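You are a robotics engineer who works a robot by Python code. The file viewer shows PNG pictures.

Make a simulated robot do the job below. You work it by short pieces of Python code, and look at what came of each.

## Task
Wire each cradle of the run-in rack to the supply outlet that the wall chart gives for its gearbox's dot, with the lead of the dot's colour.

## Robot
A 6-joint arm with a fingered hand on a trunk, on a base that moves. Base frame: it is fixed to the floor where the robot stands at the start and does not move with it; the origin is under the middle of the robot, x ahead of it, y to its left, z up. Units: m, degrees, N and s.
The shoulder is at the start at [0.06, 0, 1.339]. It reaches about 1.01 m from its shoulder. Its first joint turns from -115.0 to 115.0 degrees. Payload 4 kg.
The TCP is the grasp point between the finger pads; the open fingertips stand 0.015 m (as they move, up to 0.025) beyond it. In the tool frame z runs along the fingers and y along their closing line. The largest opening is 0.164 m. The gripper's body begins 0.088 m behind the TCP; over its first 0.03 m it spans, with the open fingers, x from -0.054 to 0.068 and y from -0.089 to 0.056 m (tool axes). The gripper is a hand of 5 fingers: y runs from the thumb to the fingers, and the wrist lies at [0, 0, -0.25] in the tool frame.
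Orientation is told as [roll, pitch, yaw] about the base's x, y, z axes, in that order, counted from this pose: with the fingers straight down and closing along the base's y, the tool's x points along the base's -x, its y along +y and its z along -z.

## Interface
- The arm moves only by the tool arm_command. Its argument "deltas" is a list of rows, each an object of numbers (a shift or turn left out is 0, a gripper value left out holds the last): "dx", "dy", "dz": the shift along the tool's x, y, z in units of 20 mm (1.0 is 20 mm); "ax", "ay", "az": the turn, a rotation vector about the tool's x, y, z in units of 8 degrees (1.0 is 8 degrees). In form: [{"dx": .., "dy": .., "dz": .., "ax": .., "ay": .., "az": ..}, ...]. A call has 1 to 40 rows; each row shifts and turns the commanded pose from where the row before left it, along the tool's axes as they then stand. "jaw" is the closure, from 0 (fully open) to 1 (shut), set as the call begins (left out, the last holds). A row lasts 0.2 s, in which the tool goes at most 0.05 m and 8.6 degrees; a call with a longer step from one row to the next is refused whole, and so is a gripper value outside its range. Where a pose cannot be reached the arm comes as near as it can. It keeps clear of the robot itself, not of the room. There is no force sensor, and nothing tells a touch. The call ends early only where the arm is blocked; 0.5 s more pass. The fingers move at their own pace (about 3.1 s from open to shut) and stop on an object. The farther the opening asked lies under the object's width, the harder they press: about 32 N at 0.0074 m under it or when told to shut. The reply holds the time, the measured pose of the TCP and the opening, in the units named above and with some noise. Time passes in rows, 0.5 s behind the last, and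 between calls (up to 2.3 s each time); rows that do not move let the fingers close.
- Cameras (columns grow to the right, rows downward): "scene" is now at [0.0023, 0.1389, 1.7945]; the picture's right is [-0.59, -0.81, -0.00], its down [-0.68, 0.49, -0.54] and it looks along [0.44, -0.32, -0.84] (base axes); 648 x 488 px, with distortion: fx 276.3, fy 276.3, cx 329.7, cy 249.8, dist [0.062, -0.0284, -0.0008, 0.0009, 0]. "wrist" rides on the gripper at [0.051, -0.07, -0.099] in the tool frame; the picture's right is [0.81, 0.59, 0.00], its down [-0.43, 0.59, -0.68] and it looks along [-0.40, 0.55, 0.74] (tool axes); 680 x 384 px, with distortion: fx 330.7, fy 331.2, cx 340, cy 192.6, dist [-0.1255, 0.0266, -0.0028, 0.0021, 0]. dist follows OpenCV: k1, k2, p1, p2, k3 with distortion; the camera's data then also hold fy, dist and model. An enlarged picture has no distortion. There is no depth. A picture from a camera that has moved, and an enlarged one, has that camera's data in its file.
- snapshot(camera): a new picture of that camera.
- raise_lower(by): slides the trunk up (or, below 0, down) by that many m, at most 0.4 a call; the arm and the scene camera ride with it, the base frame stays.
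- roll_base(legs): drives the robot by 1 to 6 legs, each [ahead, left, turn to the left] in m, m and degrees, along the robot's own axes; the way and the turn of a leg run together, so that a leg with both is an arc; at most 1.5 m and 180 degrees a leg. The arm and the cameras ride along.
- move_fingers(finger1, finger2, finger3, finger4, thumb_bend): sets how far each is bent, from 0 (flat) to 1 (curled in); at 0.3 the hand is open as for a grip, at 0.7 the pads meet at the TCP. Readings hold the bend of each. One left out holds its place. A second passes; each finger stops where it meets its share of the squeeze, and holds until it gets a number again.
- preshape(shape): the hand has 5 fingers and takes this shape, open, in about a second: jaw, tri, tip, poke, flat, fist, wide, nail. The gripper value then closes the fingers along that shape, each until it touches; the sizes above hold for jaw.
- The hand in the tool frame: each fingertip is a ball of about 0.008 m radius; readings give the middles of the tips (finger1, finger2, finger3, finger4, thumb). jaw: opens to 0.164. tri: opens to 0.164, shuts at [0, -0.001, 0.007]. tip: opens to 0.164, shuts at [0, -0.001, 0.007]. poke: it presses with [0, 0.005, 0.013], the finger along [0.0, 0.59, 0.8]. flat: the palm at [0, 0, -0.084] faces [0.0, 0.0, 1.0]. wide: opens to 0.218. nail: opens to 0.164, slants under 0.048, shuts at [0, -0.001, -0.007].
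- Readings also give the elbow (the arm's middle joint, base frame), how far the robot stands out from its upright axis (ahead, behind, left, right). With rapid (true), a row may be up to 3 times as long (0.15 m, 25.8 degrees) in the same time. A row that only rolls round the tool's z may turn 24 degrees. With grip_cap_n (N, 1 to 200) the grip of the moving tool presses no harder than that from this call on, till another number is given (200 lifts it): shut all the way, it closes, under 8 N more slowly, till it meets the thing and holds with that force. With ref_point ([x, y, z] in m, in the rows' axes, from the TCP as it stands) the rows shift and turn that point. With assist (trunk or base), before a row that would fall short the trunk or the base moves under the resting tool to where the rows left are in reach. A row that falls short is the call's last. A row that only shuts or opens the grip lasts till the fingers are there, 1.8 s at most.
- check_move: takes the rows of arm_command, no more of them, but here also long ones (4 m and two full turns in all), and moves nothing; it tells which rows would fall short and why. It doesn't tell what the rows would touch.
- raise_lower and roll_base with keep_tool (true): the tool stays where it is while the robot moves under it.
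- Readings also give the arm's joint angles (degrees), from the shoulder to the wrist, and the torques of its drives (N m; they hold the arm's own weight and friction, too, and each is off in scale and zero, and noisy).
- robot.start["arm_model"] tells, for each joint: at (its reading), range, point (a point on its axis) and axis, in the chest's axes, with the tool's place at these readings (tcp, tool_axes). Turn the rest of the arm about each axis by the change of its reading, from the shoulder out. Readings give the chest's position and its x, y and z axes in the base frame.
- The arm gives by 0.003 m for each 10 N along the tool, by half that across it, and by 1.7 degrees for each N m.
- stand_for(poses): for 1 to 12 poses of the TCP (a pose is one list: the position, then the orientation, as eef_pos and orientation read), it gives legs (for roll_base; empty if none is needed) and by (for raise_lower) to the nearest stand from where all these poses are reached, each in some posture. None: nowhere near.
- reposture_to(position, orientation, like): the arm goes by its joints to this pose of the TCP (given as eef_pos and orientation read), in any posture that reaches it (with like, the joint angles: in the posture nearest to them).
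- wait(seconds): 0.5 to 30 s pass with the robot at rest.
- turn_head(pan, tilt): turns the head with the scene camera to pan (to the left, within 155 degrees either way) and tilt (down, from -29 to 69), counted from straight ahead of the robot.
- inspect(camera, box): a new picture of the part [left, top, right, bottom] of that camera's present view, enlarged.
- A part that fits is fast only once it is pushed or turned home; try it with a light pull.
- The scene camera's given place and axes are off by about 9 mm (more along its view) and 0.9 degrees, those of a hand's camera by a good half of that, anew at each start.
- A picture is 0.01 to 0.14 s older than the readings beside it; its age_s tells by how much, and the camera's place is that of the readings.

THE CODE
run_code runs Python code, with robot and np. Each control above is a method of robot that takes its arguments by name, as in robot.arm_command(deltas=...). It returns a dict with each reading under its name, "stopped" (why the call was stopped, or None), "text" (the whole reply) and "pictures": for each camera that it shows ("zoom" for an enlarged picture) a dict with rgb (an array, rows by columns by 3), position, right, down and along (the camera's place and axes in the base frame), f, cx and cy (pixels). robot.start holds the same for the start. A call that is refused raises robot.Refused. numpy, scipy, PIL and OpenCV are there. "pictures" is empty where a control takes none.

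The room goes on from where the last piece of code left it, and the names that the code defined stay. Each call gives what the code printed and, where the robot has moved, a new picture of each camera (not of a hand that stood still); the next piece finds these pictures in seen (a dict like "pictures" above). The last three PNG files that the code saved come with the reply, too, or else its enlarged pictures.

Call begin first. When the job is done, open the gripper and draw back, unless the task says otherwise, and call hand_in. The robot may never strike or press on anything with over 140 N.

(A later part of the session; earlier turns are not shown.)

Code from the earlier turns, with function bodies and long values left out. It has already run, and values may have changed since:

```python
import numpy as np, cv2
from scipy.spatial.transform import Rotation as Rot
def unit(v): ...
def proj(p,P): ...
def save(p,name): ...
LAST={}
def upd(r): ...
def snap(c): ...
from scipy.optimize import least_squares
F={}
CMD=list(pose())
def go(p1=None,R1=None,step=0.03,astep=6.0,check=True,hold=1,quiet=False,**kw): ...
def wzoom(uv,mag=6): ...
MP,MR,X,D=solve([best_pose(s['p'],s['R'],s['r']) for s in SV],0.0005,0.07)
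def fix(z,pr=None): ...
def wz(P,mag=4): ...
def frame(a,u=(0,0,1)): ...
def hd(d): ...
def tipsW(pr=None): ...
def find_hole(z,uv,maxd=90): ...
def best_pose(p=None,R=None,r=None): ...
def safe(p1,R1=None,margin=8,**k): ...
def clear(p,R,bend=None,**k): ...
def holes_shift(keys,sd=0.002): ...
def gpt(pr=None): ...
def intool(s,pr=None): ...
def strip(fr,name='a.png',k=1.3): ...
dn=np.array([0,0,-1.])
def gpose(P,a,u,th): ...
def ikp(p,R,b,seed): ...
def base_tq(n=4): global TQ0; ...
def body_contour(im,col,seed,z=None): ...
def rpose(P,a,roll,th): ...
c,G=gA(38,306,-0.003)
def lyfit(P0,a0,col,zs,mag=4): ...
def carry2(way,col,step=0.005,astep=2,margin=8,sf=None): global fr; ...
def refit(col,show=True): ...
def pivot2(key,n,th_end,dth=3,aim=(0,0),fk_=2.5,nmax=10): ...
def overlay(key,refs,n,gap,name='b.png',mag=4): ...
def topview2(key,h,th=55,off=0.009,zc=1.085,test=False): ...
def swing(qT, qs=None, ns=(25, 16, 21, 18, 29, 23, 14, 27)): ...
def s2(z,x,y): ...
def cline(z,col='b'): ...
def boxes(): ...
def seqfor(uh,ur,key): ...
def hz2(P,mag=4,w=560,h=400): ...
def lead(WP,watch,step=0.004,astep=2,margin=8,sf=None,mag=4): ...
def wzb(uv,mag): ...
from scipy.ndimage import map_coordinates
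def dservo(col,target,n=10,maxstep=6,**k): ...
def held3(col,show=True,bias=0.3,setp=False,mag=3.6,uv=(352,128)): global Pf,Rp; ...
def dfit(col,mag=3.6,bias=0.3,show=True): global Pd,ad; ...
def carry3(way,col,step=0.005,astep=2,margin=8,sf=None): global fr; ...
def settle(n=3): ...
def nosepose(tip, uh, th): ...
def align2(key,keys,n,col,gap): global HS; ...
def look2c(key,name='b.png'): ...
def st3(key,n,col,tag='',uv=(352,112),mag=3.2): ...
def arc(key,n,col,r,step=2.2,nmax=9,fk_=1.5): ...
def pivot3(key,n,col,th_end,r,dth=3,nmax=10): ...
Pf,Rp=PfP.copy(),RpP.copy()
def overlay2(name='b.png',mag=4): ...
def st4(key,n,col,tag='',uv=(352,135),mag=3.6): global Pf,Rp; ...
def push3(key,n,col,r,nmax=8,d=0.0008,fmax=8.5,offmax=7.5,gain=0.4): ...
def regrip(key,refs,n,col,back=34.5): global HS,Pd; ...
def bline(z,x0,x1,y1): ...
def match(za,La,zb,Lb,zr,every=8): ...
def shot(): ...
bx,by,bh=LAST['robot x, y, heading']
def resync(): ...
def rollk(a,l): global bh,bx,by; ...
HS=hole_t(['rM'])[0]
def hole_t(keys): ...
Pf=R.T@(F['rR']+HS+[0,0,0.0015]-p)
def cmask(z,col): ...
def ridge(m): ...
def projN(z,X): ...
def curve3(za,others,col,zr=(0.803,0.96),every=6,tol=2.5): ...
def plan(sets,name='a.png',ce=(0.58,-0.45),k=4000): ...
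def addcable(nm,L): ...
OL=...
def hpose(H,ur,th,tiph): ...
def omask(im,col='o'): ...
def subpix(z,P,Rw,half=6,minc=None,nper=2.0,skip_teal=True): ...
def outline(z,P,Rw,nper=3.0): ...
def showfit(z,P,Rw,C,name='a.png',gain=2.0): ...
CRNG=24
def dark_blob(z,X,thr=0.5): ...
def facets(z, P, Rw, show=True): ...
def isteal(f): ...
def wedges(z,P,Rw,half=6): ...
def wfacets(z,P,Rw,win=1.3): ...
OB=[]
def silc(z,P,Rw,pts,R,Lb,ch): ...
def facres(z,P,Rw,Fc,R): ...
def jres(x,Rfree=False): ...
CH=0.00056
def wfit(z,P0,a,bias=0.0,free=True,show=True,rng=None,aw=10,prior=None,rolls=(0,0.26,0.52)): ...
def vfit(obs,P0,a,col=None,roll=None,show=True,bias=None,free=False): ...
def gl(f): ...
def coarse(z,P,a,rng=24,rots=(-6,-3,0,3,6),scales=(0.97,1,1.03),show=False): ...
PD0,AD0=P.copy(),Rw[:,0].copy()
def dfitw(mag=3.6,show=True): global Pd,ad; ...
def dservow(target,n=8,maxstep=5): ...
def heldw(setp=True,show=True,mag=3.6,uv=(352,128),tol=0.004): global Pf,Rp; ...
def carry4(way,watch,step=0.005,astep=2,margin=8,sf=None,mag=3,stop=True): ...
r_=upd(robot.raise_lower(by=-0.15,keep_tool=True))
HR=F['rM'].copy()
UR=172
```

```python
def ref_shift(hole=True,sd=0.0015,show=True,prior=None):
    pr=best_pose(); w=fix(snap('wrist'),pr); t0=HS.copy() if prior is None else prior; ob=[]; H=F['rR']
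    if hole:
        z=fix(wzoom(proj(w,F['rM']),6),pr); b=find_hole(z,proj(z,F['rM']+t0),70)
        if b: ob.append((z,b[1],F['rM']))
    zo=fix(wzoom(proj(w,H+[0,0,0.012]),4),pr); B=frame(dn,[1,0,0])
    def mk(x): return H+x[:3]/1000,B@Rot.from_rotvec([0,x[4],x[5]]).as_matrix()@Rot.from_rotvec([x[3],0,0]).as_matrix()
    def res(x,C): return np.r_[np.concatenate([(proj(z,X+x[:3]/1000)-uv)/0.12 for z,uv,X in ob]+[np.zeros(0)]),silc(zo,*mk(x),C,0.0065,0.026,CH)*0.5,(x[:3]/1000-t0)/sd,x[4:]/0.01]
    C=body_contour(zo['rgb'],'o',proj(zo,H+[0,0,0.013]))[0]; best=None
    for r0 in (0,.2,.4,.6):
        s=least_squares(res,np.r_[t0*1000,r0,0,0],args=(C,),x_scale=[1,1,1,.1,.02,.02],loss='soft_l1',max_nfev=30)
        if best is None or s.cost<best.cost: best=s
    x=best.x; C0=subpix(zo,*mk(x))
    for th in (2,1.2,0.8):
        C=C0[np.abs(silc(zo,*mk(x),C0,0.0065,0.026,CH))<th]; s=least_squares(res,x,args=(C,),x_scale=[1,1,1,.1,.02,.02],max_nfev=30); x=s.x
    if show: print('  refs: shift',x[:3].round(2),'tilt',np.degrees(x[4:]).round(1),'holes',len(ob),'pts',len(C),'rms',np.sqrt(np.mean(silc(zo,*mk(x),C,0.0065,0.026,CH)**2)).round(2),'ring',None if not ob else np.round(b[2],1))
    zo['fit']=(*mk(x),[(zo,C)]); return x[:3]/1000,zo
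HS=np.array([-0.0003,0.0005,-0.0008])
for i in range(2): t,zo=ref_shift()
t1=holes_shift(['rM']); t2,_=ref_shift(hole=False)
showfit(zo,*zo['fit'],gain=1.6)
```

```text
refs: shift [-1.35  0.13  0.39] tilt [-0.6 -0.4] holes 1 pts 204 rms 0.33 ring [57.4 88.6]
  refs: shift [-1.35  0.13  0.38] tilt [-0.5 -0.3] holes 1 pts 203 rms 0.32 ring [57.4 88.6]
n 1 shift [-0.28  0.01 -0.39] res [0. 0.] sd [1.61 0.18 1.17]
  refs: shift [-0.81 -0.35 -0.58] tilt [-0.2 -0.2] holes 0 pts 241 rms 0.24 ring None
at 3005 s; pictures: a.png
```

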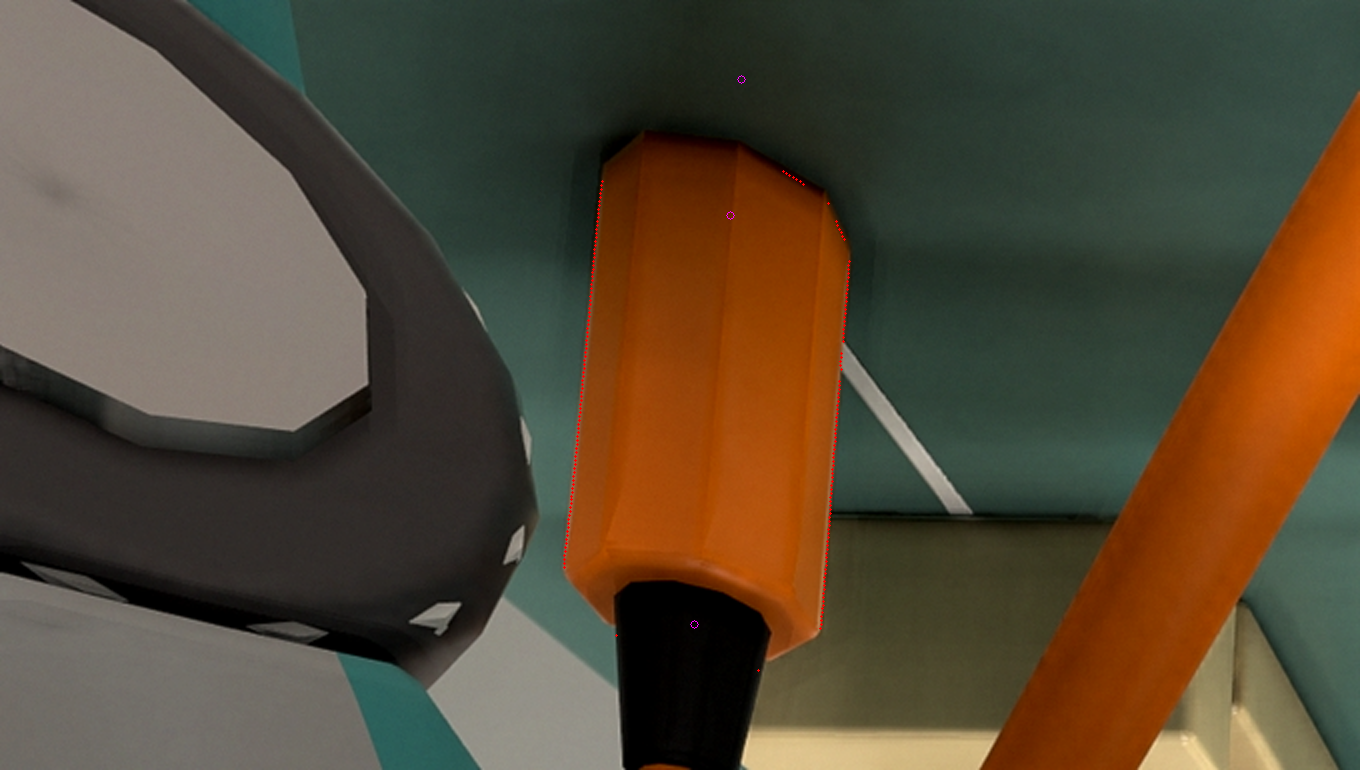

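```python
HS=np.array([-0.0008,0.0001,-0.0001])
def align3(gap,hole=True):
    global HS
    heldw(); t,_=ref_shift(hole,sd=0.0008); HS=t; Hh=F['rM']+t; p,R=best_pose(); P=p+R@Pf; a=R@Rp[:,0]
    ball=P+a*0.0066; e=Hh-ball; al=e@dn; lat=e-al*dn; al-=0.0026
    print('tilt',np.degrees(np.arccos(a@dn)).round(1),'gap',round(al*1000,2),'lat',(lat*1000).round(2))
    if gap is not None: go(CMD[0]+lat*0.9+dn*(al-gap),step=0.002,hold=2,quiet=True,check=False); settle(2)
align3(0.008); align3(0.0035); align3(None)
look2c('rM'); save(hz2([0.62,-0.43,0.87],6,640,480),'c.png')
```

```text
heldw: theta 50.5 yaw 2.2 tips [[-33.5, -8.5, -0.6], [-32.7, 7.9, 0.2]] 248 True
  refs: shift [-1.35  0.13  0.38] tilt [-0.6 -0.4] holes 1 pts 205 rms 0.36 ring [57.3 88.6]
tilt 11.6 gap 18.08 lat [-3.34 -1.27  0.  ]
  heldw: theta 49.5 yaw 1.7 tips [[-33.2, -8.5, -1.3], [-32.6, 7.8, -0.5]] 238 True
  refs: shift [-0.2   0.03 -0.38] tilt [-0.5 -0.3] holes 1 pts 211 rms 0.34 ring [50.3 89.3]
tilt 10.6 gap 8.23 lat [-0.08  0.09  0.  ]
  heldw: theta 49.7 yaw 1.9 tips [[-33.3, -8.5, -1.1], [-32.6, 7.9, -0.3]] 240 True
  refs: shift [-2.03  0.01 -1.77] tilt [-0.6 -0.4] holes 1 pts 218 rms 0.35 ring [48.9 91.4]
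tilt 10.8 gap 3.9 lat [-1.15  0.99  0.  ]
at 3009 s; pictures: scene, wrist, b.png, c.png
```

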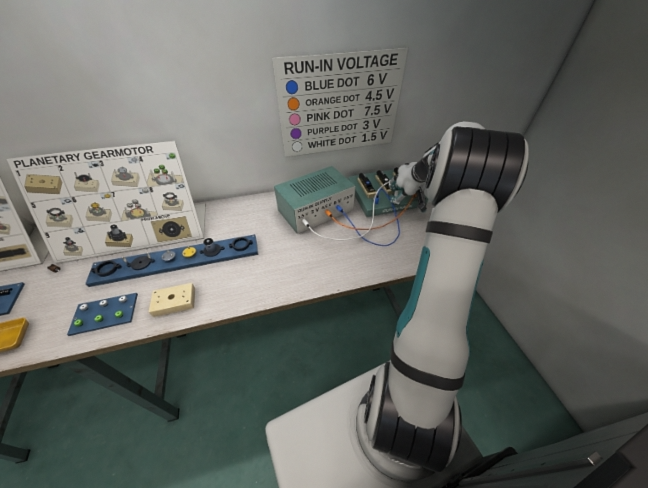

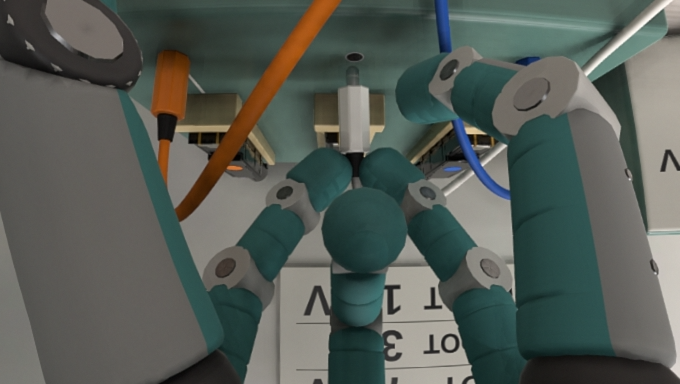

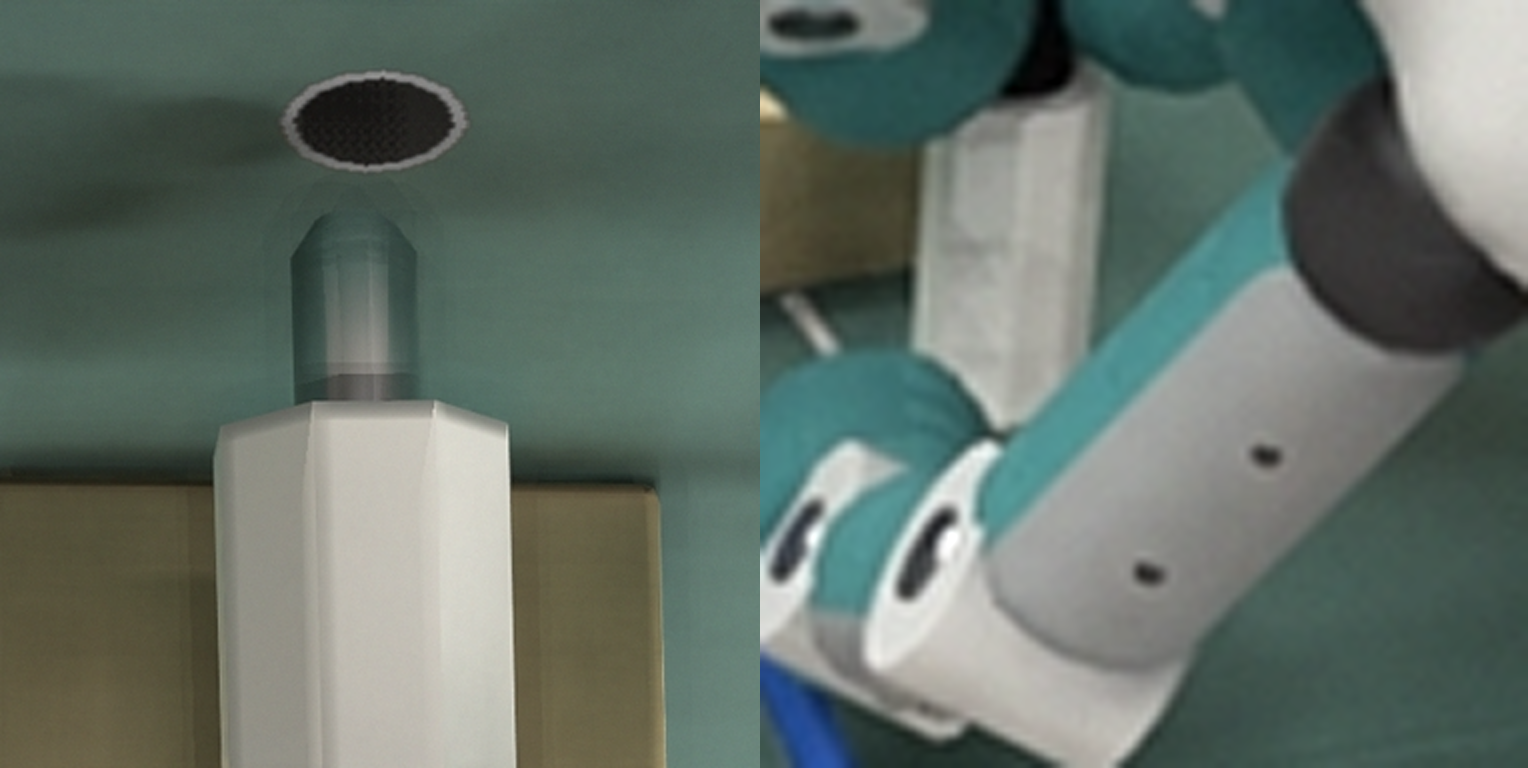

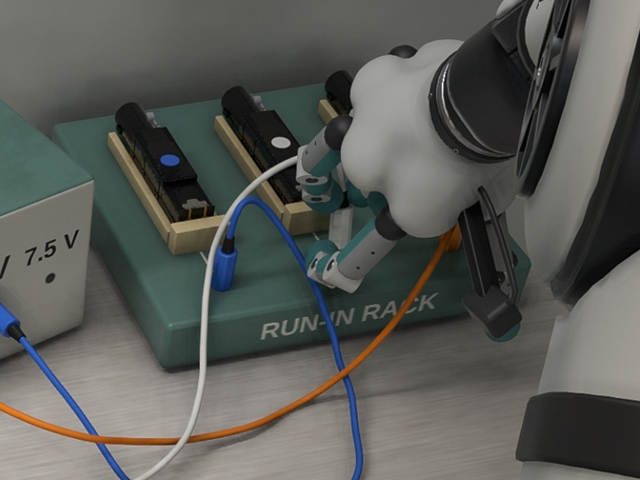

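```python
align3(0.003); align3(0.002); align3(None)
z=wz(F['rM']+HS+[0,0,0.008],6); save(cv2.resize(np.clip(z['rgb']*1.6,0,255).astype(np.uint8),None,fx=2,fy=2,interpolation=cv2.INTER_CUBIC),'b.png')
```

```text
heldw: theta 49.9 yaw 1.9 tips [[-33.3, -8.5, -0.9], [-32.6, 7.9, -0.1]] 236 True
  refs: shift [-2.04  0.01 -1.77] tilt [-0.6 -0.4] holes 1 pts 217 rms 0.35 ring [48.9 91.4]
tilt 11.0 gap 3.85 lat [-1.21  0.99  0.  ]
  heldw: theta 49.6 yaw 1.7 tips [[-33.3, -8.5, -1.1], [-32.6, 7.8, -0.2]] 248 True
  refs: shift [-2.05 -0.09 -0.15] tilt [-0.6 -0.4] holes 1 pts 218 rms 0.34 ring [47.4 89.7]
tilt 10.7 gap 2.55 lat [ 0.11 -0.63  0.  ]
  heldw: theta 49.8 yaw 1.9 tips [[-33.3, -8.5, -1.0], [-32.6, 7.9, -0.2]] 246 True
  refs: shift [-0.33 -0.32 -1.66] tilt [-0.3 -0.2] holes 0 pts 246 rms 0.28 ring None
tilt 10.9 gap 3.13 lat [1.15 0.07 0.  ]
at 3013 s; pictures: scene, wrist, b.png
```

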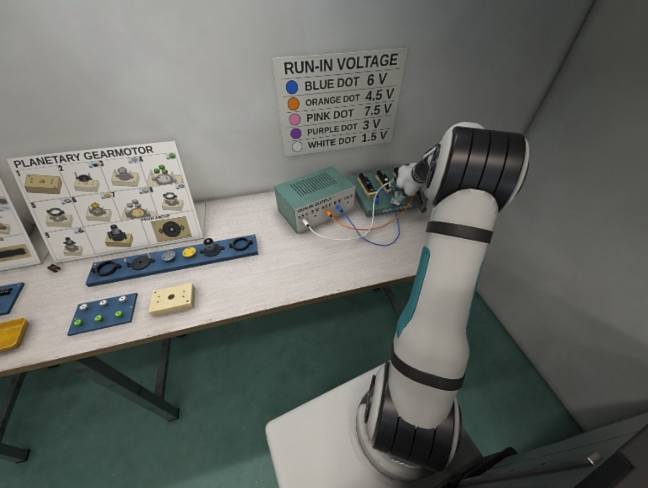

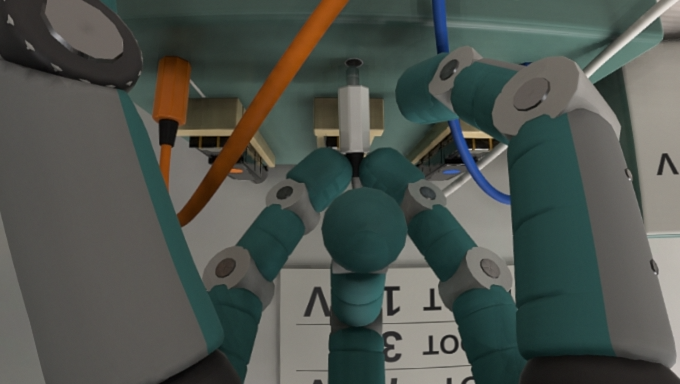

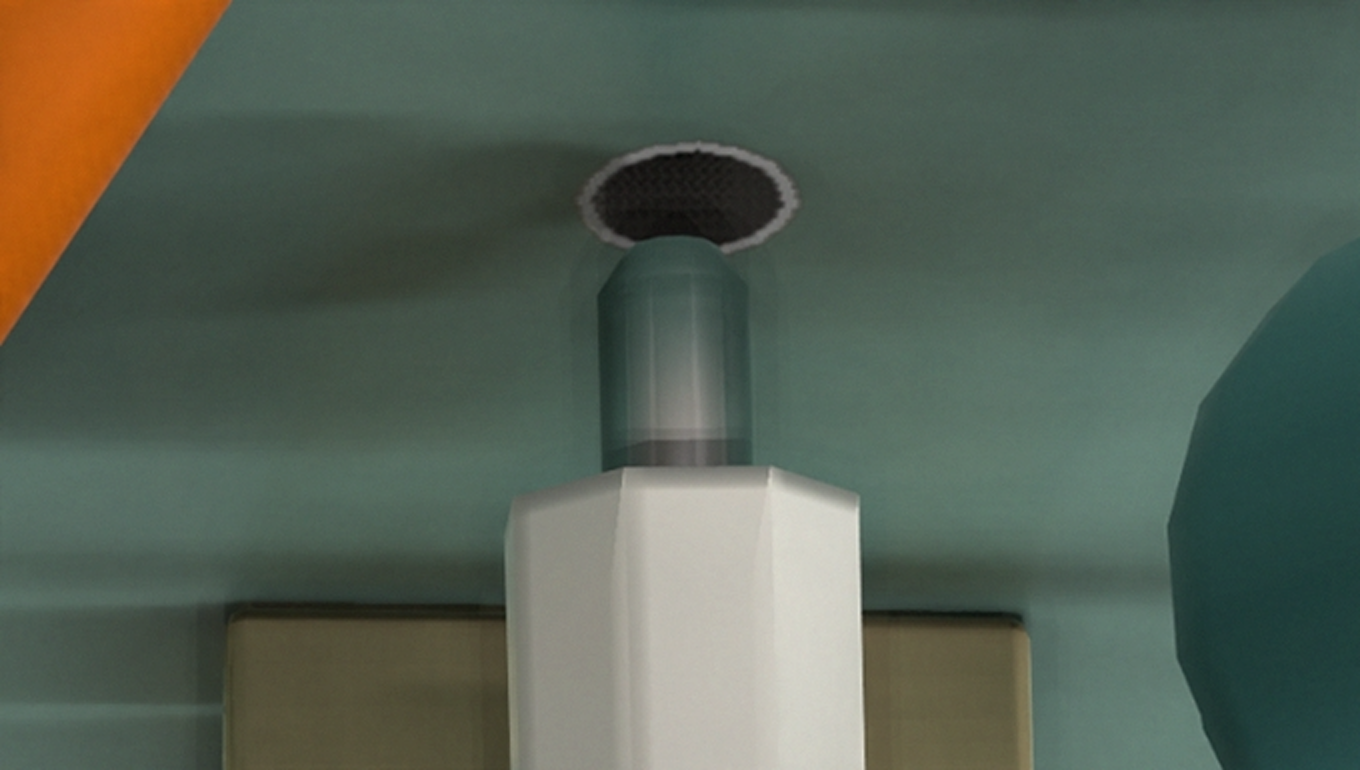

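```python
_held3=held3
def held3(col,show=True,bias=0.3,setp=False,mag=3.6,uv=(352,128)):
    if col=='w':
        z=heldw(setp=setp,show=show,mag=mag,uv=uv)
        if not z['ok']: print('   (fit not trusted)')
        return z
    return _held3(col,show,bias,setp,mag,uv)
HS=np.array([-0.0013,0.0,-0.0008])
go(CMD[0]+[0.0002,0.0004,0],step=0.001,hold=2,quiet=True,check=False)
base_tq(3); fr=[]
r=st3('rM',dn,'w','start')
for i in range(6):
    go(CMD[0]+dn*0.001,step=0.001,hold=2,quiet=True,check=False); r=st3('rM',dn,'w','down')
    if r['f'][0]>1.4: break
strip(fr[-5:],k=0.9)
z=wz(F['rM']+HS+[0,0,0.008],6); save(cv2.resize(np.clip(z['rgb']*1.6,0,255).astype(np.uint8),None,fx=2,fy=2,interpolation=cv2.INTER_CUBIC),'b.png')
```

```text
start ball [-6.2  0.1  2.5] tilt(l,u) [ 1.5 10.2] theta 49.2 tips [-32.1  -0.4  -3.5] 16.3 mid [-43.7  -1.3  -7.7] F [-0.1  0.   0.1]
down ball [-5.4  0.3  2.3] tilt(l,u) [ 1.5 10.3] theta 49.4 tips [-32.2  -0.5  -3.1] 16.3 mid [-43.   -1.2  -7.7] F [ 0.3  0.3 -0.2]
down ball [-4.3 -0.3  3. ] tilt(l,u) [ 1.5 10.3] theta 49.3 tips [-32.2  -0.5  -3.2] 16.3 mid [-41.9  -1.8  -7.2] F [-0.2  0.2  0.5]
down ball [-2.9 -0.6  2.5] tilt(l,u) [2.1 9.2] theta 48.2 tips [-32.1  -0.5  -2.9] 16.3 mid [-40.6  -2.5  -6.5] F [ 0.4  0.1 -0. ]
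down ball [-2.7 -0.6  1.7] tilt(l,u) [1.6 9. ] theta 48.0 tips [-31.7  -0.5  -2.9] 16.3 mid [-40.   -2.1  -7.1] F [ 1.3 -0.2  0.2]
down ball [-0.4 -0.6 -0.7] tilt(l,u) [1.6 9.6] theta 48.7 tips [-32.8   0.3  -0.6] 17.6 mid [-39.1  -1.4  -7.9] F [ 2.3 -0.1  0.7]
at 3023 s; pictures: scene, wrist, a.png, b.png
```

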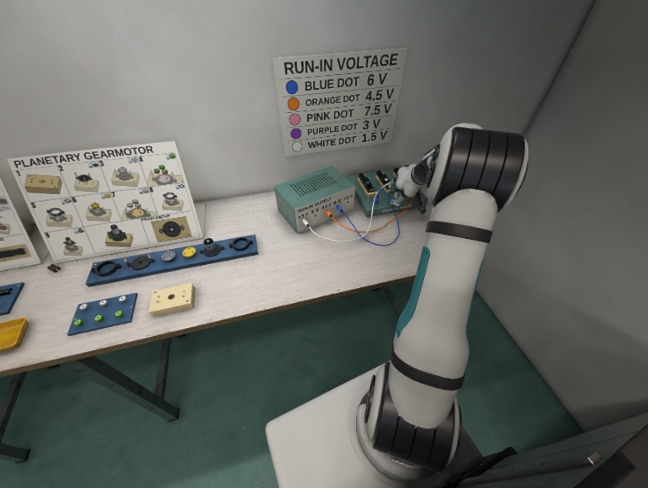

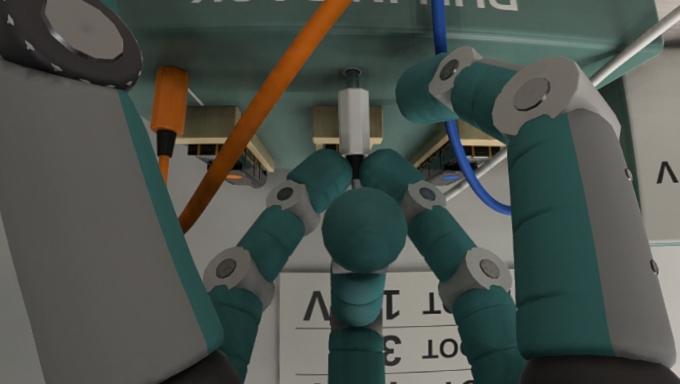

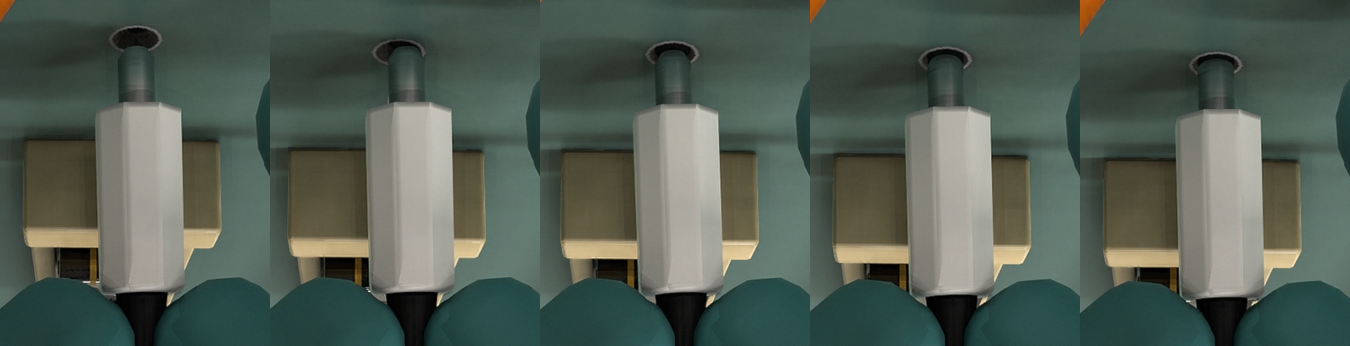

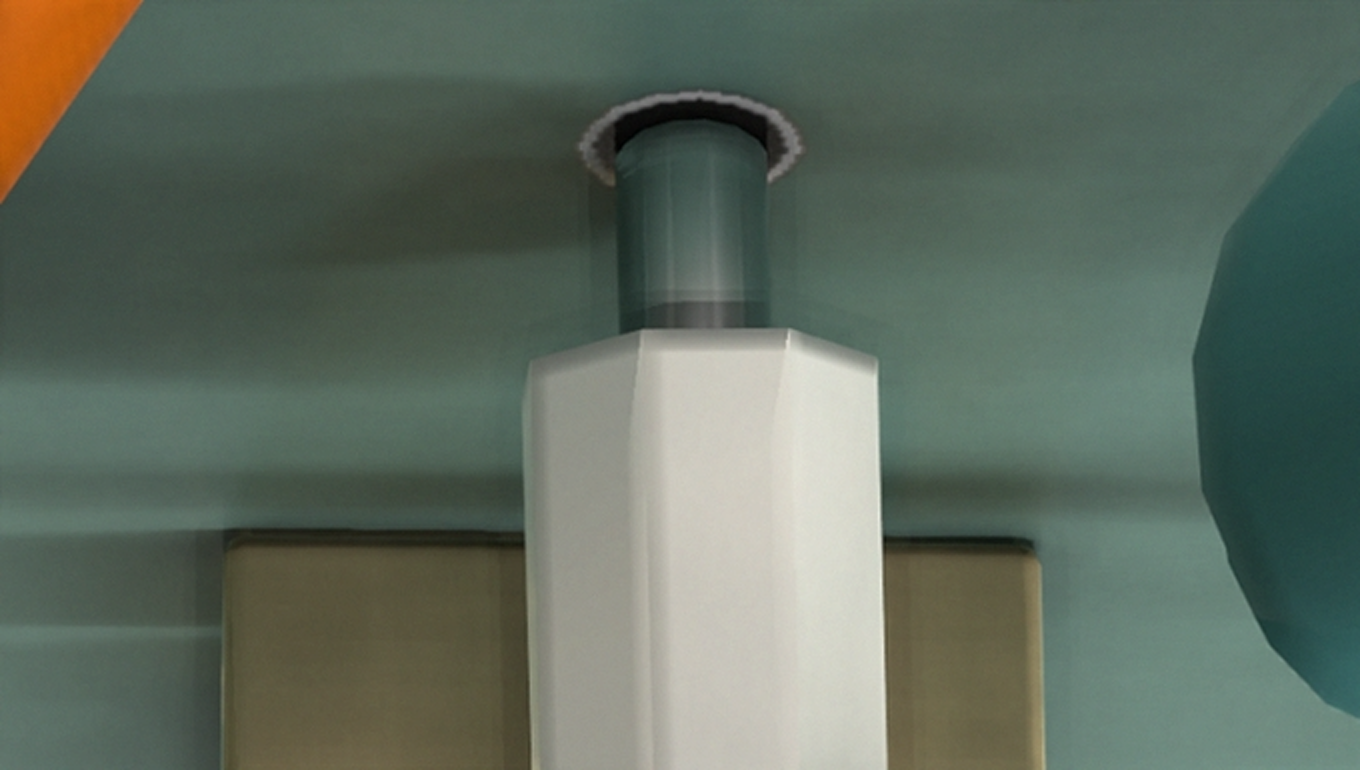

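```python
zs=[]
for mag,uv in ((3.2,(352,112)),(3.6,(352,128)),(3.6,(352,122)),(4.2,(352,122))):
    z=heldw(setp=False,mag=mag,uv=uv); zs.append(z)
ims=[]
for z in zs:
    im=cv2.resize(np.clip((z['rgb'][:,250:430].astype(float)-15)*1.7,0,255).astype(np.uint8),None,fx=2.2,fy=2.2,interpolation=cv2.INTER_CUBIC)
    for p_ in z['fit'][2][0][1]: cv2.circle(im,(int((p_[0]-250+.5)*2.2),int((p_[1]+.5)*2.2)),1,(255,0,0),-1)
    ims.append(im)
save(np.hstack(ims),'a.png')
```

```text
heldw: theta 48.7 yaw 1.9 tips [[-32.6, -8.5, -0.1], [-33.2, 9.1, -0.4]] 194 True
  heldw: theta 48.6 yaw 1.9 tips [[-32.5, -8.5, -0.3], [-33.1, 9.1, -0.7]] 227 True
  heldw: theta 48.8 yaw 1.9 tips [[-32.5, -8.5, -0.4], [-33.1, 9.1, -0.7]] 228 True
  heldw: theta 49.0 yaw 1.9 tips [[-31.8, -8.6, -2.8], [-32.4, 9.0, -3.1]] 260 True
at 3023 s; pictures: a.png
```

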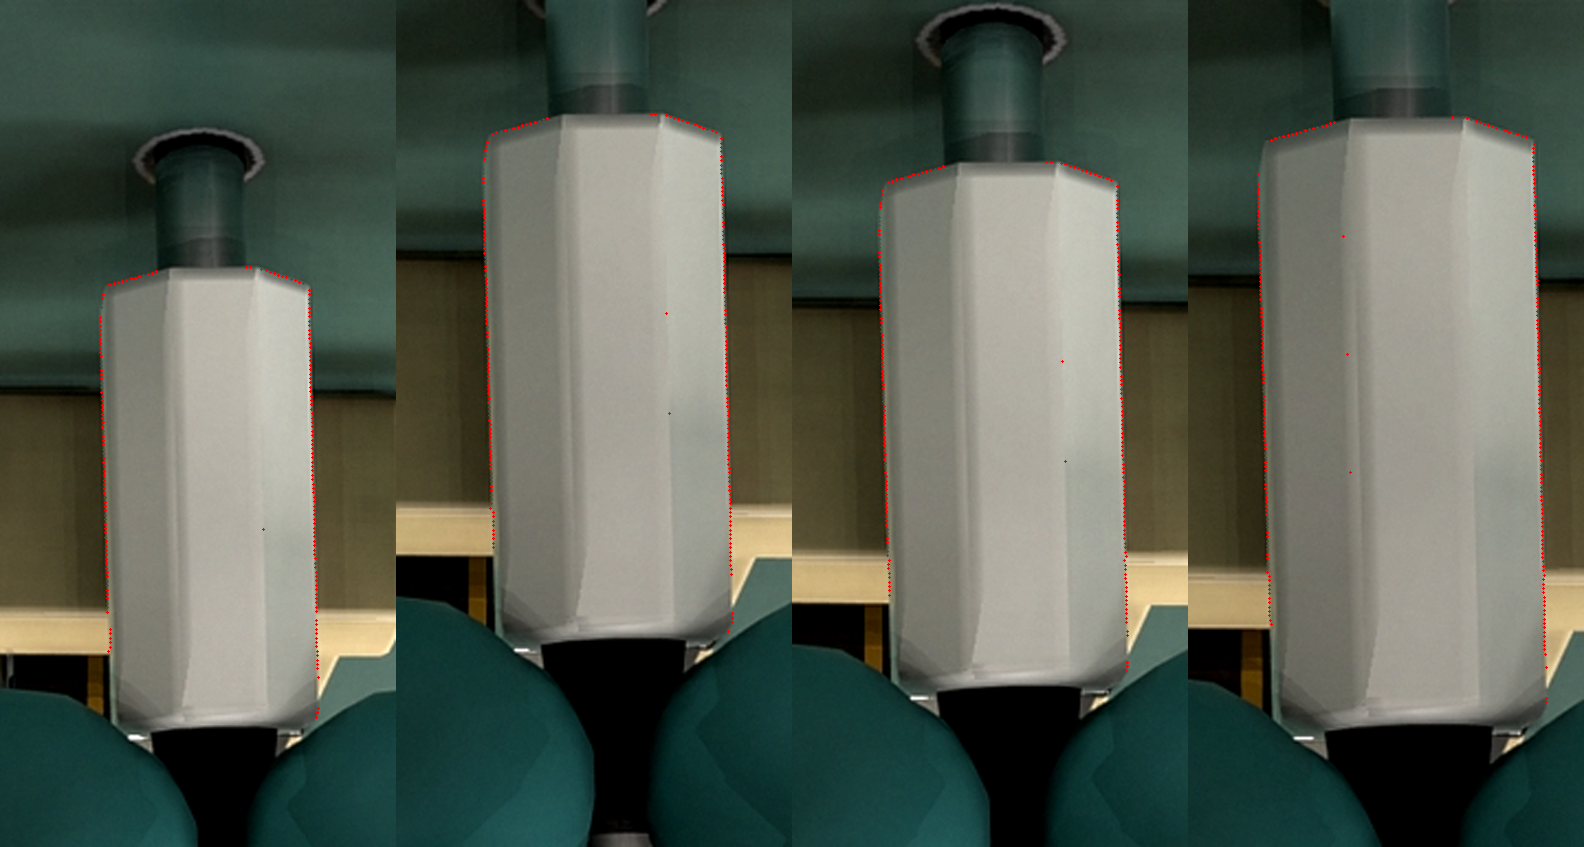

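```python
RB=0.0038
def base_pts(z,P,Rw,half=7):
    a=Rw[:,0]; l=unit(np.cross(a,z['position']-P)); vp=np.cross(l,a); d2=unit(proj(z,P)-proj(z,P-a*0.02)); g=cv2.GaussianBlur(z['rgb'].astype(np.float32).mean(2),(0,0),0.7); s=np.arange(-half,half+.01,0.25); out=[]
    for t in np.radians(np.arange(-30,31,5)):
        X=proj(z,P-a*0.026+(vp*np.cos(t)+l*np.sin(t))*RB); Q=X+np.outer(s,d2); pr=map_coordinates(g,[Q[:,1],Q[:,0]],order=1,mode='nearest'); d=pr[4:]-pr[:-4]; i=d.argmax()
        if d[i]>8 and 1<i<len(d)-2 and pr[:3].mean()<35: w=np.clip(d-d[i]*0.6,0,None); out.append(X+d2*(w@s[2:-2]/w.sum()))
    return np.array(out).reshape(-1,2)
def base_res(z,P,Rw,pts):
    if len(pts)==0: return np.zeros(0)
    a=Rw[:,0]; l=unit(np.cross(a,z['position']-P)); vp=np.cross(l,a); d2=unit(proj(z,P)-proj(z,P-a*0.02)); l2=np.array([d2[1],-d2[0]]); t=np.radians(np.arange(-70,71,10))
    U=projN(z,P-a*0.026+(np.outer(np.cos(t),vp)+np.outer(np.sin(t),l))*RB); o=np.argsort(U@l2); return pts@d2-np.interp(pts@l2,(U@l2)[o],(U@d2)[o])
for o in OB:
    P_,R_,C_=wfit(o[0],PD0,AD0,rng=30,show=False); bp=base_pts(o[0],P_,R_); sc=np.linalg.norm(proj(o[0],P_)-proj(o[0],P_-R_[:,0]*0.02))/20; print(len(bp),(base_res(o[0],P_,R_,bp).mean()/sc).round(3))
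for z in zs:
    P_,R_,_=z['fit']; bp=base_pts(z,P_,R_); sc=np.linalg.norm(proj(z,P_)-proj(z,P_-R_[:,0]*0.02))/20; print('held',len(bp),(base_res(z,P_,R_,bp).mean()/sc).round(3) if len(bp) else None)
```

```text
13 -0.178
13 -0.144
13 -0.183
13 0.076
13 -0.105
13 -0.192
13 0.006
13 -0.066
held 13 0.004
held 13 0.021
held 13 0.054
held 9 0.568
at 3023 s; pictures: none, as the robot has not moved
```

```python
def heldw(setp=True,show=True,mag=3.6,uv=(352,128),tol=0.004):
    global Pf,Rp
    z=intool(fix(wzoom(uv,mag)))
    try:
        P1,a1=coarse(z,Pf,Rp[:,0],rng=CRNG); bp=base_pts(z,P1,frame(a1,G[:,2]),half=10); sc=np.linalg.norm(proj(z,P1)-proj(z,P1-a1*0.02))/20
        P,Rw,C=wfit(z,Pf,Rp[:,0],show=False,prior=lambda P,Rw:(base_res(z,P,Rw,bp)+0.05*sc)*1.0)
    except Exception as e: print('  fit failed',e); z['ok']=False; return z
    a=Rw[:,0]; T=np.array(LAST['fingertips'])[[1,3]]; v=(T-P)@frame(a,G[:,2])*1000; z['fit']=(P,Rw,[(z,np.vstack([C[0][1],bp]))])
    z['ok']=len(C[0][1])>100 and np.linalg.norm(P-a*0.032-Pf+Rp[:,0]*0.032)<tol
    if show: print('  heldw: theta',np.degrees(np.arccos(a[2])).round(1),'yaw',np.degrees(np.arcsin(a@G[:,1])).round(1),'tips',v.round(1).tolist(),len(C[0][1]),len(bp),z['ok'])
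    if setp and z['ok']: Pf,Rp=P,frame(a,G[:,2])
    return z
for mag,uv in ((3.2,(352,112)),(3.6,(352,128)),(4.2,(352,122))): z=heldw(setp=False,mag=mag,uv=uv)
fr=[]; r=st3('rM',dn,'w','now'); r=arc('rM',dn,'w',r); strip(fr[-5:],k=0.9); print(LAST['bend'])
```

```text
heldw: theta 43.2 yaw 1.5 tips [[-31.5, -8.8, -4.6], [-32.1, 8.8, -5.0]] 182 13 False
  heldw: theta 48.5 yaw 1.9 tips [[-32.6, -8.5, -0.2], [-33.2, 9.1, -0.5]] 230 13 True
  heldw: theta 48.4 yaw 1.8 tips [[-32.6, -8.5, -0.3], [-33.2, 9.1, -0.6]] 264 13 True
now ball [ 0.1 -0.6 -1.2] tilt(l,u) [1.6 9.7] theta 48.7 tips [-32.9   0.3  -0.1] 17.6 mid [-38.9  -1.3  -8. ] F [ 2.6 -0.1 -0.1]
   (fit not trusted)
arc ball [-0.7  0.1  0.8] tilt(l,u) [1.6 9.7] theta 48.7 tips [-32.9   0.3  -0.1] 17.6 mid [-39.6  -0.7  -5.9] F [ 1.6 -0.3 -0.2]
   (fit not trusted)
arc ball [-1.3  0.8  3.3] tilt(l,u) [1.6 9.7] theta 48.7 tips [-32.4   0.7   0.3] 18.4 mid [-39.9   0.4  -2.9] F [ 2.2 -0.1 -0.2]
stop
[0.56, 0.68, 1.0, 0.69, 0.2]
at 3026 s; pictures: scene, wrist, a.png
```

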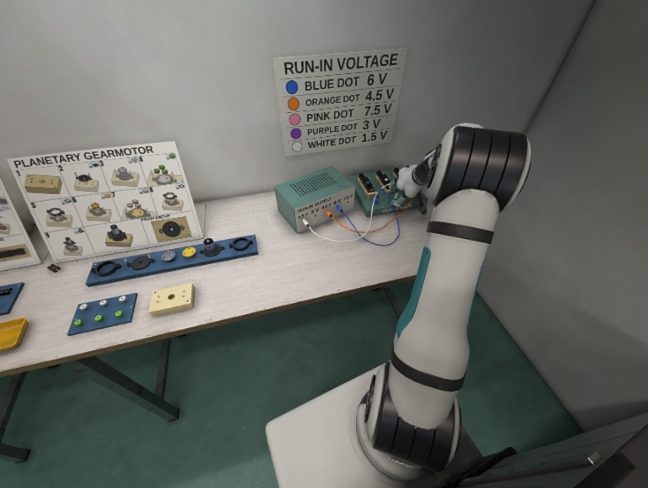

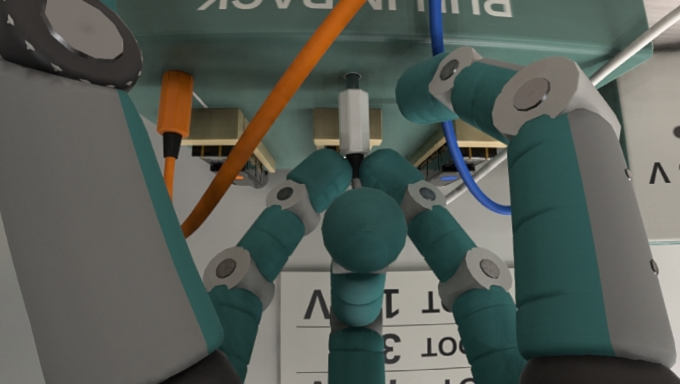

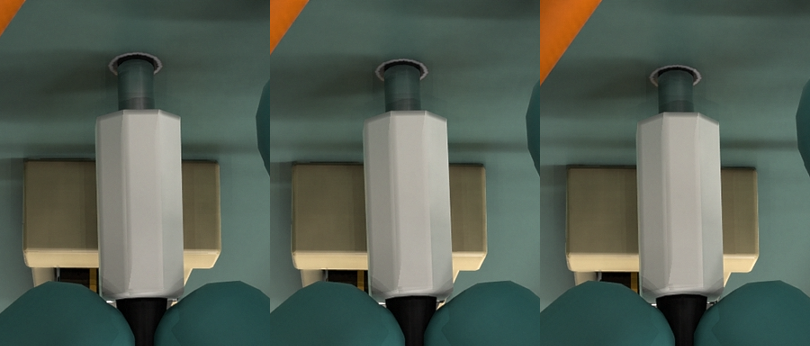

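```python
INHOLE=True; U0=-0.3
def heldw(setp=True,show=True,mag=3.6,uv=(352,128),tol=0.004):
    global Pf,Rp,U0
    mag=3.6; z=intool(fix(wzoom(uv if uv[1]>120 else (352,124),mag))); p,R=best_pose(); Ht=R.T@(F['rM']+HS-p); Bt=R.T@frame(dn,R@G[:,2]); T=np.array(LAST['fingertips'])[[1,3]]
    try:
        P0,a0=coarse(z,Pf,Rp[:,0],rng=CRNG,scales=(1,)); B=frame(a0,-z['along']); sc=np.linalg.norm(proj(z,P0)-proj(z,P0-a0*0.02))/20
        def mk(x): return P0+x[:3]*1e-3,B@Rot.from_rotvec([0,x[4],x[5]]).as_matrix()@Rot.from_rotvec([x[3],0,0]).as_matrix()
        def res(x,C,bp):
            P,Rw=mk(x); a=Rw[:,0]; u=((T.mean(0)-P)@frame(a,G[:,2]))[2]*1000; b=((P+a*0.0066-Ht)@Bt)[2]*1000
            return np.r_[silc(z,P,Rw,C,0.0065,0.026,CH),base_res(z,P,Rw,bp)+0.05*sc,np.repeat((u-U0)*0.25,8),np.repeat(b*0.3*INHOLE,12),x[4:]*5]
        x=np.array([0,0,0,0.3,0,0.])
        for it,half in enumerate((9,6,5)):
            C=wedges(z,*mk(x),half=half); bp=base_pts(z,*mk(x),half=half+2)
            x=min((least_squares(res,np.r_[x[:3],x[3]+r_,x[4:]],args=(C,bp),x_scale=[1,1,1,.1,.05,.05],loss='soft_l1',f_scale=0.5,max_nfev=30) for r_ in ((0,.2,.39,.59) if it<2 else (0,))),key=lambda s:s.cost).x
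        P,Rw=mk(x); nin=(np.abs(silc(z,P,Rw,C,0.0065,0.026,CH))<0.8).sum()
    except Exception as e: print('  fit failed',e); z['ok']=False; return z
    a=Rw[:,0]; v=(T-P)@frame(a,G[:,2])*1000; z['fit']=(P,Rw,[(z,np.vstack([C,bp]))]); z['ok']=nin>90 and np.linalg.norm(P-a*0.032-Pf+Rp[:,0]*0.032)<tol
    if show: print('  heldw: theta',np.degrees(np.arccos(a[2])).round(1),'yaw',np.degrees(np.arcsin(a@G[:,1])).round(1),'tips',v.round(1).tolist(),nin,len(C),len(bp),z['ok'])
    if setp and z['ok']: Pf,Rp=P,frame(a,G[:,2]); U0=0.5*U0+0.5*v[:,2].mean()
    return z
for i in range(3): z=heldw()
fr=[]; r=st3('rM',dn,'w','now')
if np.hypot(*r['ball'][1:])<1.8: r=arc('rM',dn,'w',r)
strip(fr[-5:],k=0.9); print(LAST['bend'])
```

```text
heldw: theta 41.6 yaw 1.5 tips [[-32.5, -8.5, -0.8], [-32.2, 9.8, -0.3]] 226 244 13 True
  heldw: theta 41.5 yaw 1.5 tips [[-32.5, -8.5, -0.9], [-32.2, 9.8, -0.4]] 228 245 13 True
  heldw: theta 41.5 yaw 1.5 tips [[-32.5, -8.5, -0.9], [-32.2, 9.8, -0.4]] 227 245 13 True
now ball [-1.   0.7 -0.3] tilt(l,u) [1.3 2.4] theta 41.4 tips [-32.3   0.7  -0.8] 18.4 mid [-39.9   0.5  -2.6] F [ 2.2 -0.1 -0.9]
arc ball [-1.   0.5 -0.1] tilt(l,u) [1.  0.8] theta 39.8 tips [-32.4   0.7  -0.3] 18.4 mid [-40.    0.5  -0.9] F [0.8 0.  0.5]
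arc ball [-0.8  0.5 -0.9] tilt(l,u) [ 1.2 -0.9] theta 38.1 tips [-32.4   0.3  -0.6] 17.5 mid [-39.9  -0.1  -0.9] F [ 3.  -0.   0.3]
[0.56, 0.68, 1.0, 0.69, 0.2]
at 3029 s; pictures: scene, wrist, a.png
```

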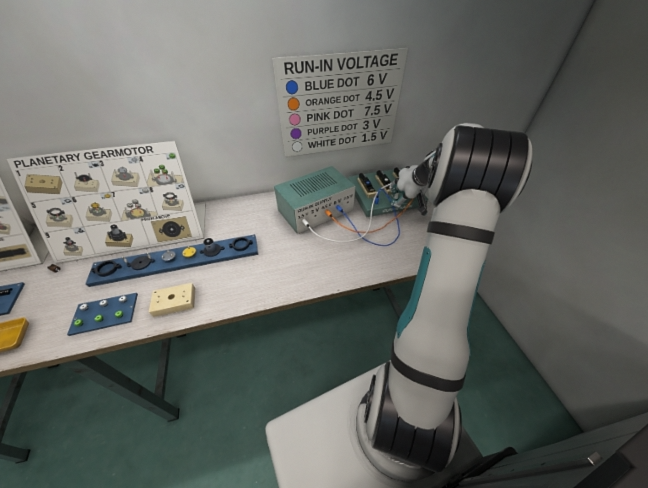

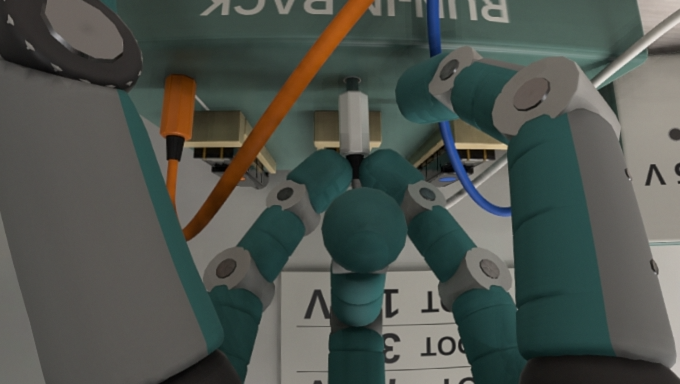

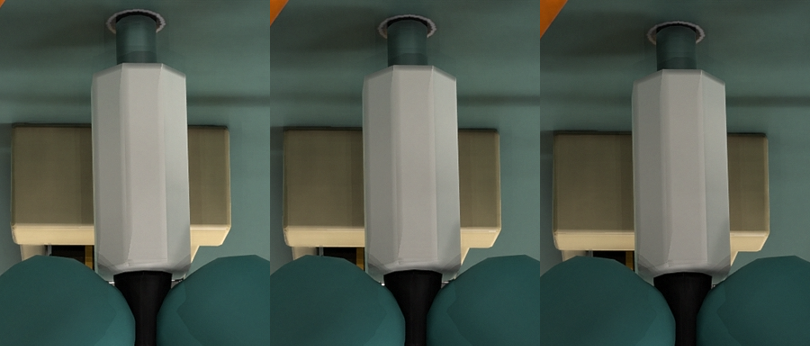

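```python
fr=[]; r=pivot3('rM',dn,'w',29.5,r,dth=3.2); strip(fr,k=0.9); print(LAST['bend'],(tipsW()[:,2]-0.8396).round(4),clear(*CMD),LAST['joint angles'])
```

```text
piv 36 ball [-0.3  0.5 -0.2] tilt(l,u) [ 1.5 -1.2] theta 35.0 tips [-32.4   0.6  -0.1] 18.0 mid [-39.4  -0.    0.5] F [ 0.7  0.3 -0.4]
piv 33 ball [-0.3 -0.2  0.9] tilt(l,u) [ 1.4 -0.1] theta 32.8 tips [-32.3   0.6   0.1] 18.0 mid [-39.2  -0.6   1.1] F [1.4 0.3 0.3]
piv 29 ball [-0.3 -0.5 -0.4] tilt(l,u) [ 0.2 -0.7] theta 29.0 tips [-32.    0.6  -0.2] 18.0 mid [-39.   -0.1  -0.2] F [1.  0.3 0.5]
[0.56, 0.68, 1.0, 0.69, 0.2] [0.0243 0.0393 0.0741 0.0393 0.0042] [(11.5, 'bc5', 'f1.3.00'), (13.8, 'oc2', 'f4.1.25'), (13.8, 'oc3', 'f4.1.25'), (14.1, 'bc6', 'f1.3.00')] [40.1, 35.7, 0.0, 82.4, 25.4, 38.9, -85.2]
at 3034 s; pictures: scene, wrist, a.png
```

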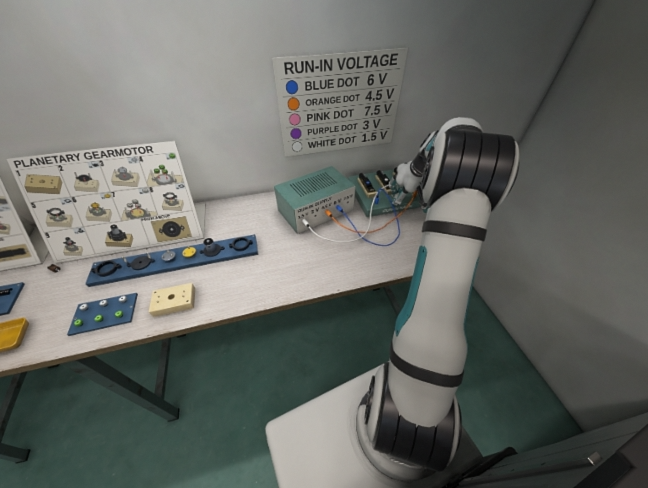

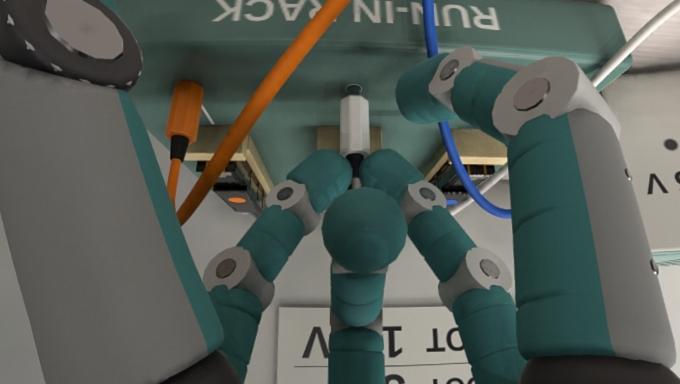

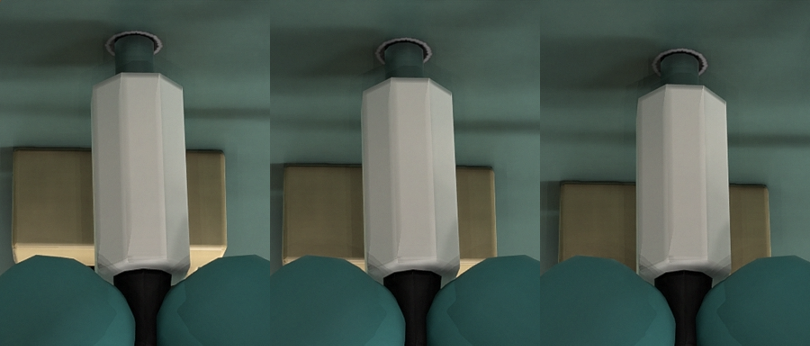

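```python
base_tq(3); fr=[]; r=st4('rM',dn,'w','start'); r=push3('rM',dn,'w',r,nmax=7,fmax=6.5,gain=0.3,offmax=4); strip(fr[-5:],k=0.9); print(LAST['bend'])
```

```text
start ball [-1.1  0.5 -0.5] tilt(l,u) [ 0.2 -0.6] tips [-32.    0.5  -0.5] shear [ 0.  18.   0.1] mid [-39.7   0.9  -0.6] F [-0.   0.3  0.5]
push ball [-1.   0.7 -0.4] tilt(l,u) [ 1.4 -0.2] tips [-32.2   0.2  -0.8] shear [-0.4 17.5 -0.8] mid [-39.8  -0.   -1. ] F [ 2.3  0.1 -0. ]
push ball [-1.   0.2 -0.1] tilt(l,u) [ 0.3 -1.3] tips [-30.9   0.3   0.3] shear [ 1.6 19.5  1.3] mid [-38.6   0.3   1.1] F [ 2.3 -0.3  1. ]
push ball [ 0.3 -0.4 -0. ] tilt(l,u) [-0.4 -1.3] tips [-31.   -0.1  -0.4] shear [-0.1 18.1 -0.2] mid [-37.2  -0.2   0.4] F [ 3.4 -0.5  0.3]
push ball [ 0.8 -0.8 -0.4] tilt(l,u) [-0.4 -1. ] tips [-30.8  -0.1  -0.4] shear [-0.1 18.1 -0.2] mid [-36.6  -0.6  -0.2] F [ 4.  -0.6  1. ]
push ball [ 0.6 -0.4 -0.6] tilt(l,u) [-0.5 -0.8] tips [-30.6  -0.1  -0.4] shear [-0.1 18.1 -0.2] mid [-36.6  -0.2  -0.4] F [ 4.8 -0.5  0.2]
push ball [ 0.7  0.4 -0.9] tilt(l,u) [ 0.7 -0.4] tips [-30.3  -0.   -0.3] shear [ 0.2 18.1 -0.1] mid [-36.2  -0.1  -1. ] F [ 5.1 -0.7  0.8]
push ball [ 1.4 -0.2 -1.4] tilt(l,u) [ 0.6 -0.1] tips [-30.4  -0.   -0. ] shear [ 0.2 18.1 -0.1] mid [-35.5  -0.5  -1.3] F [ 5.7 -0.7  1. ]
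[0.56, 0.69, 1.0, 0.69, 0.2]
at 3045 s; pictures: scene, wrist, a.png
```

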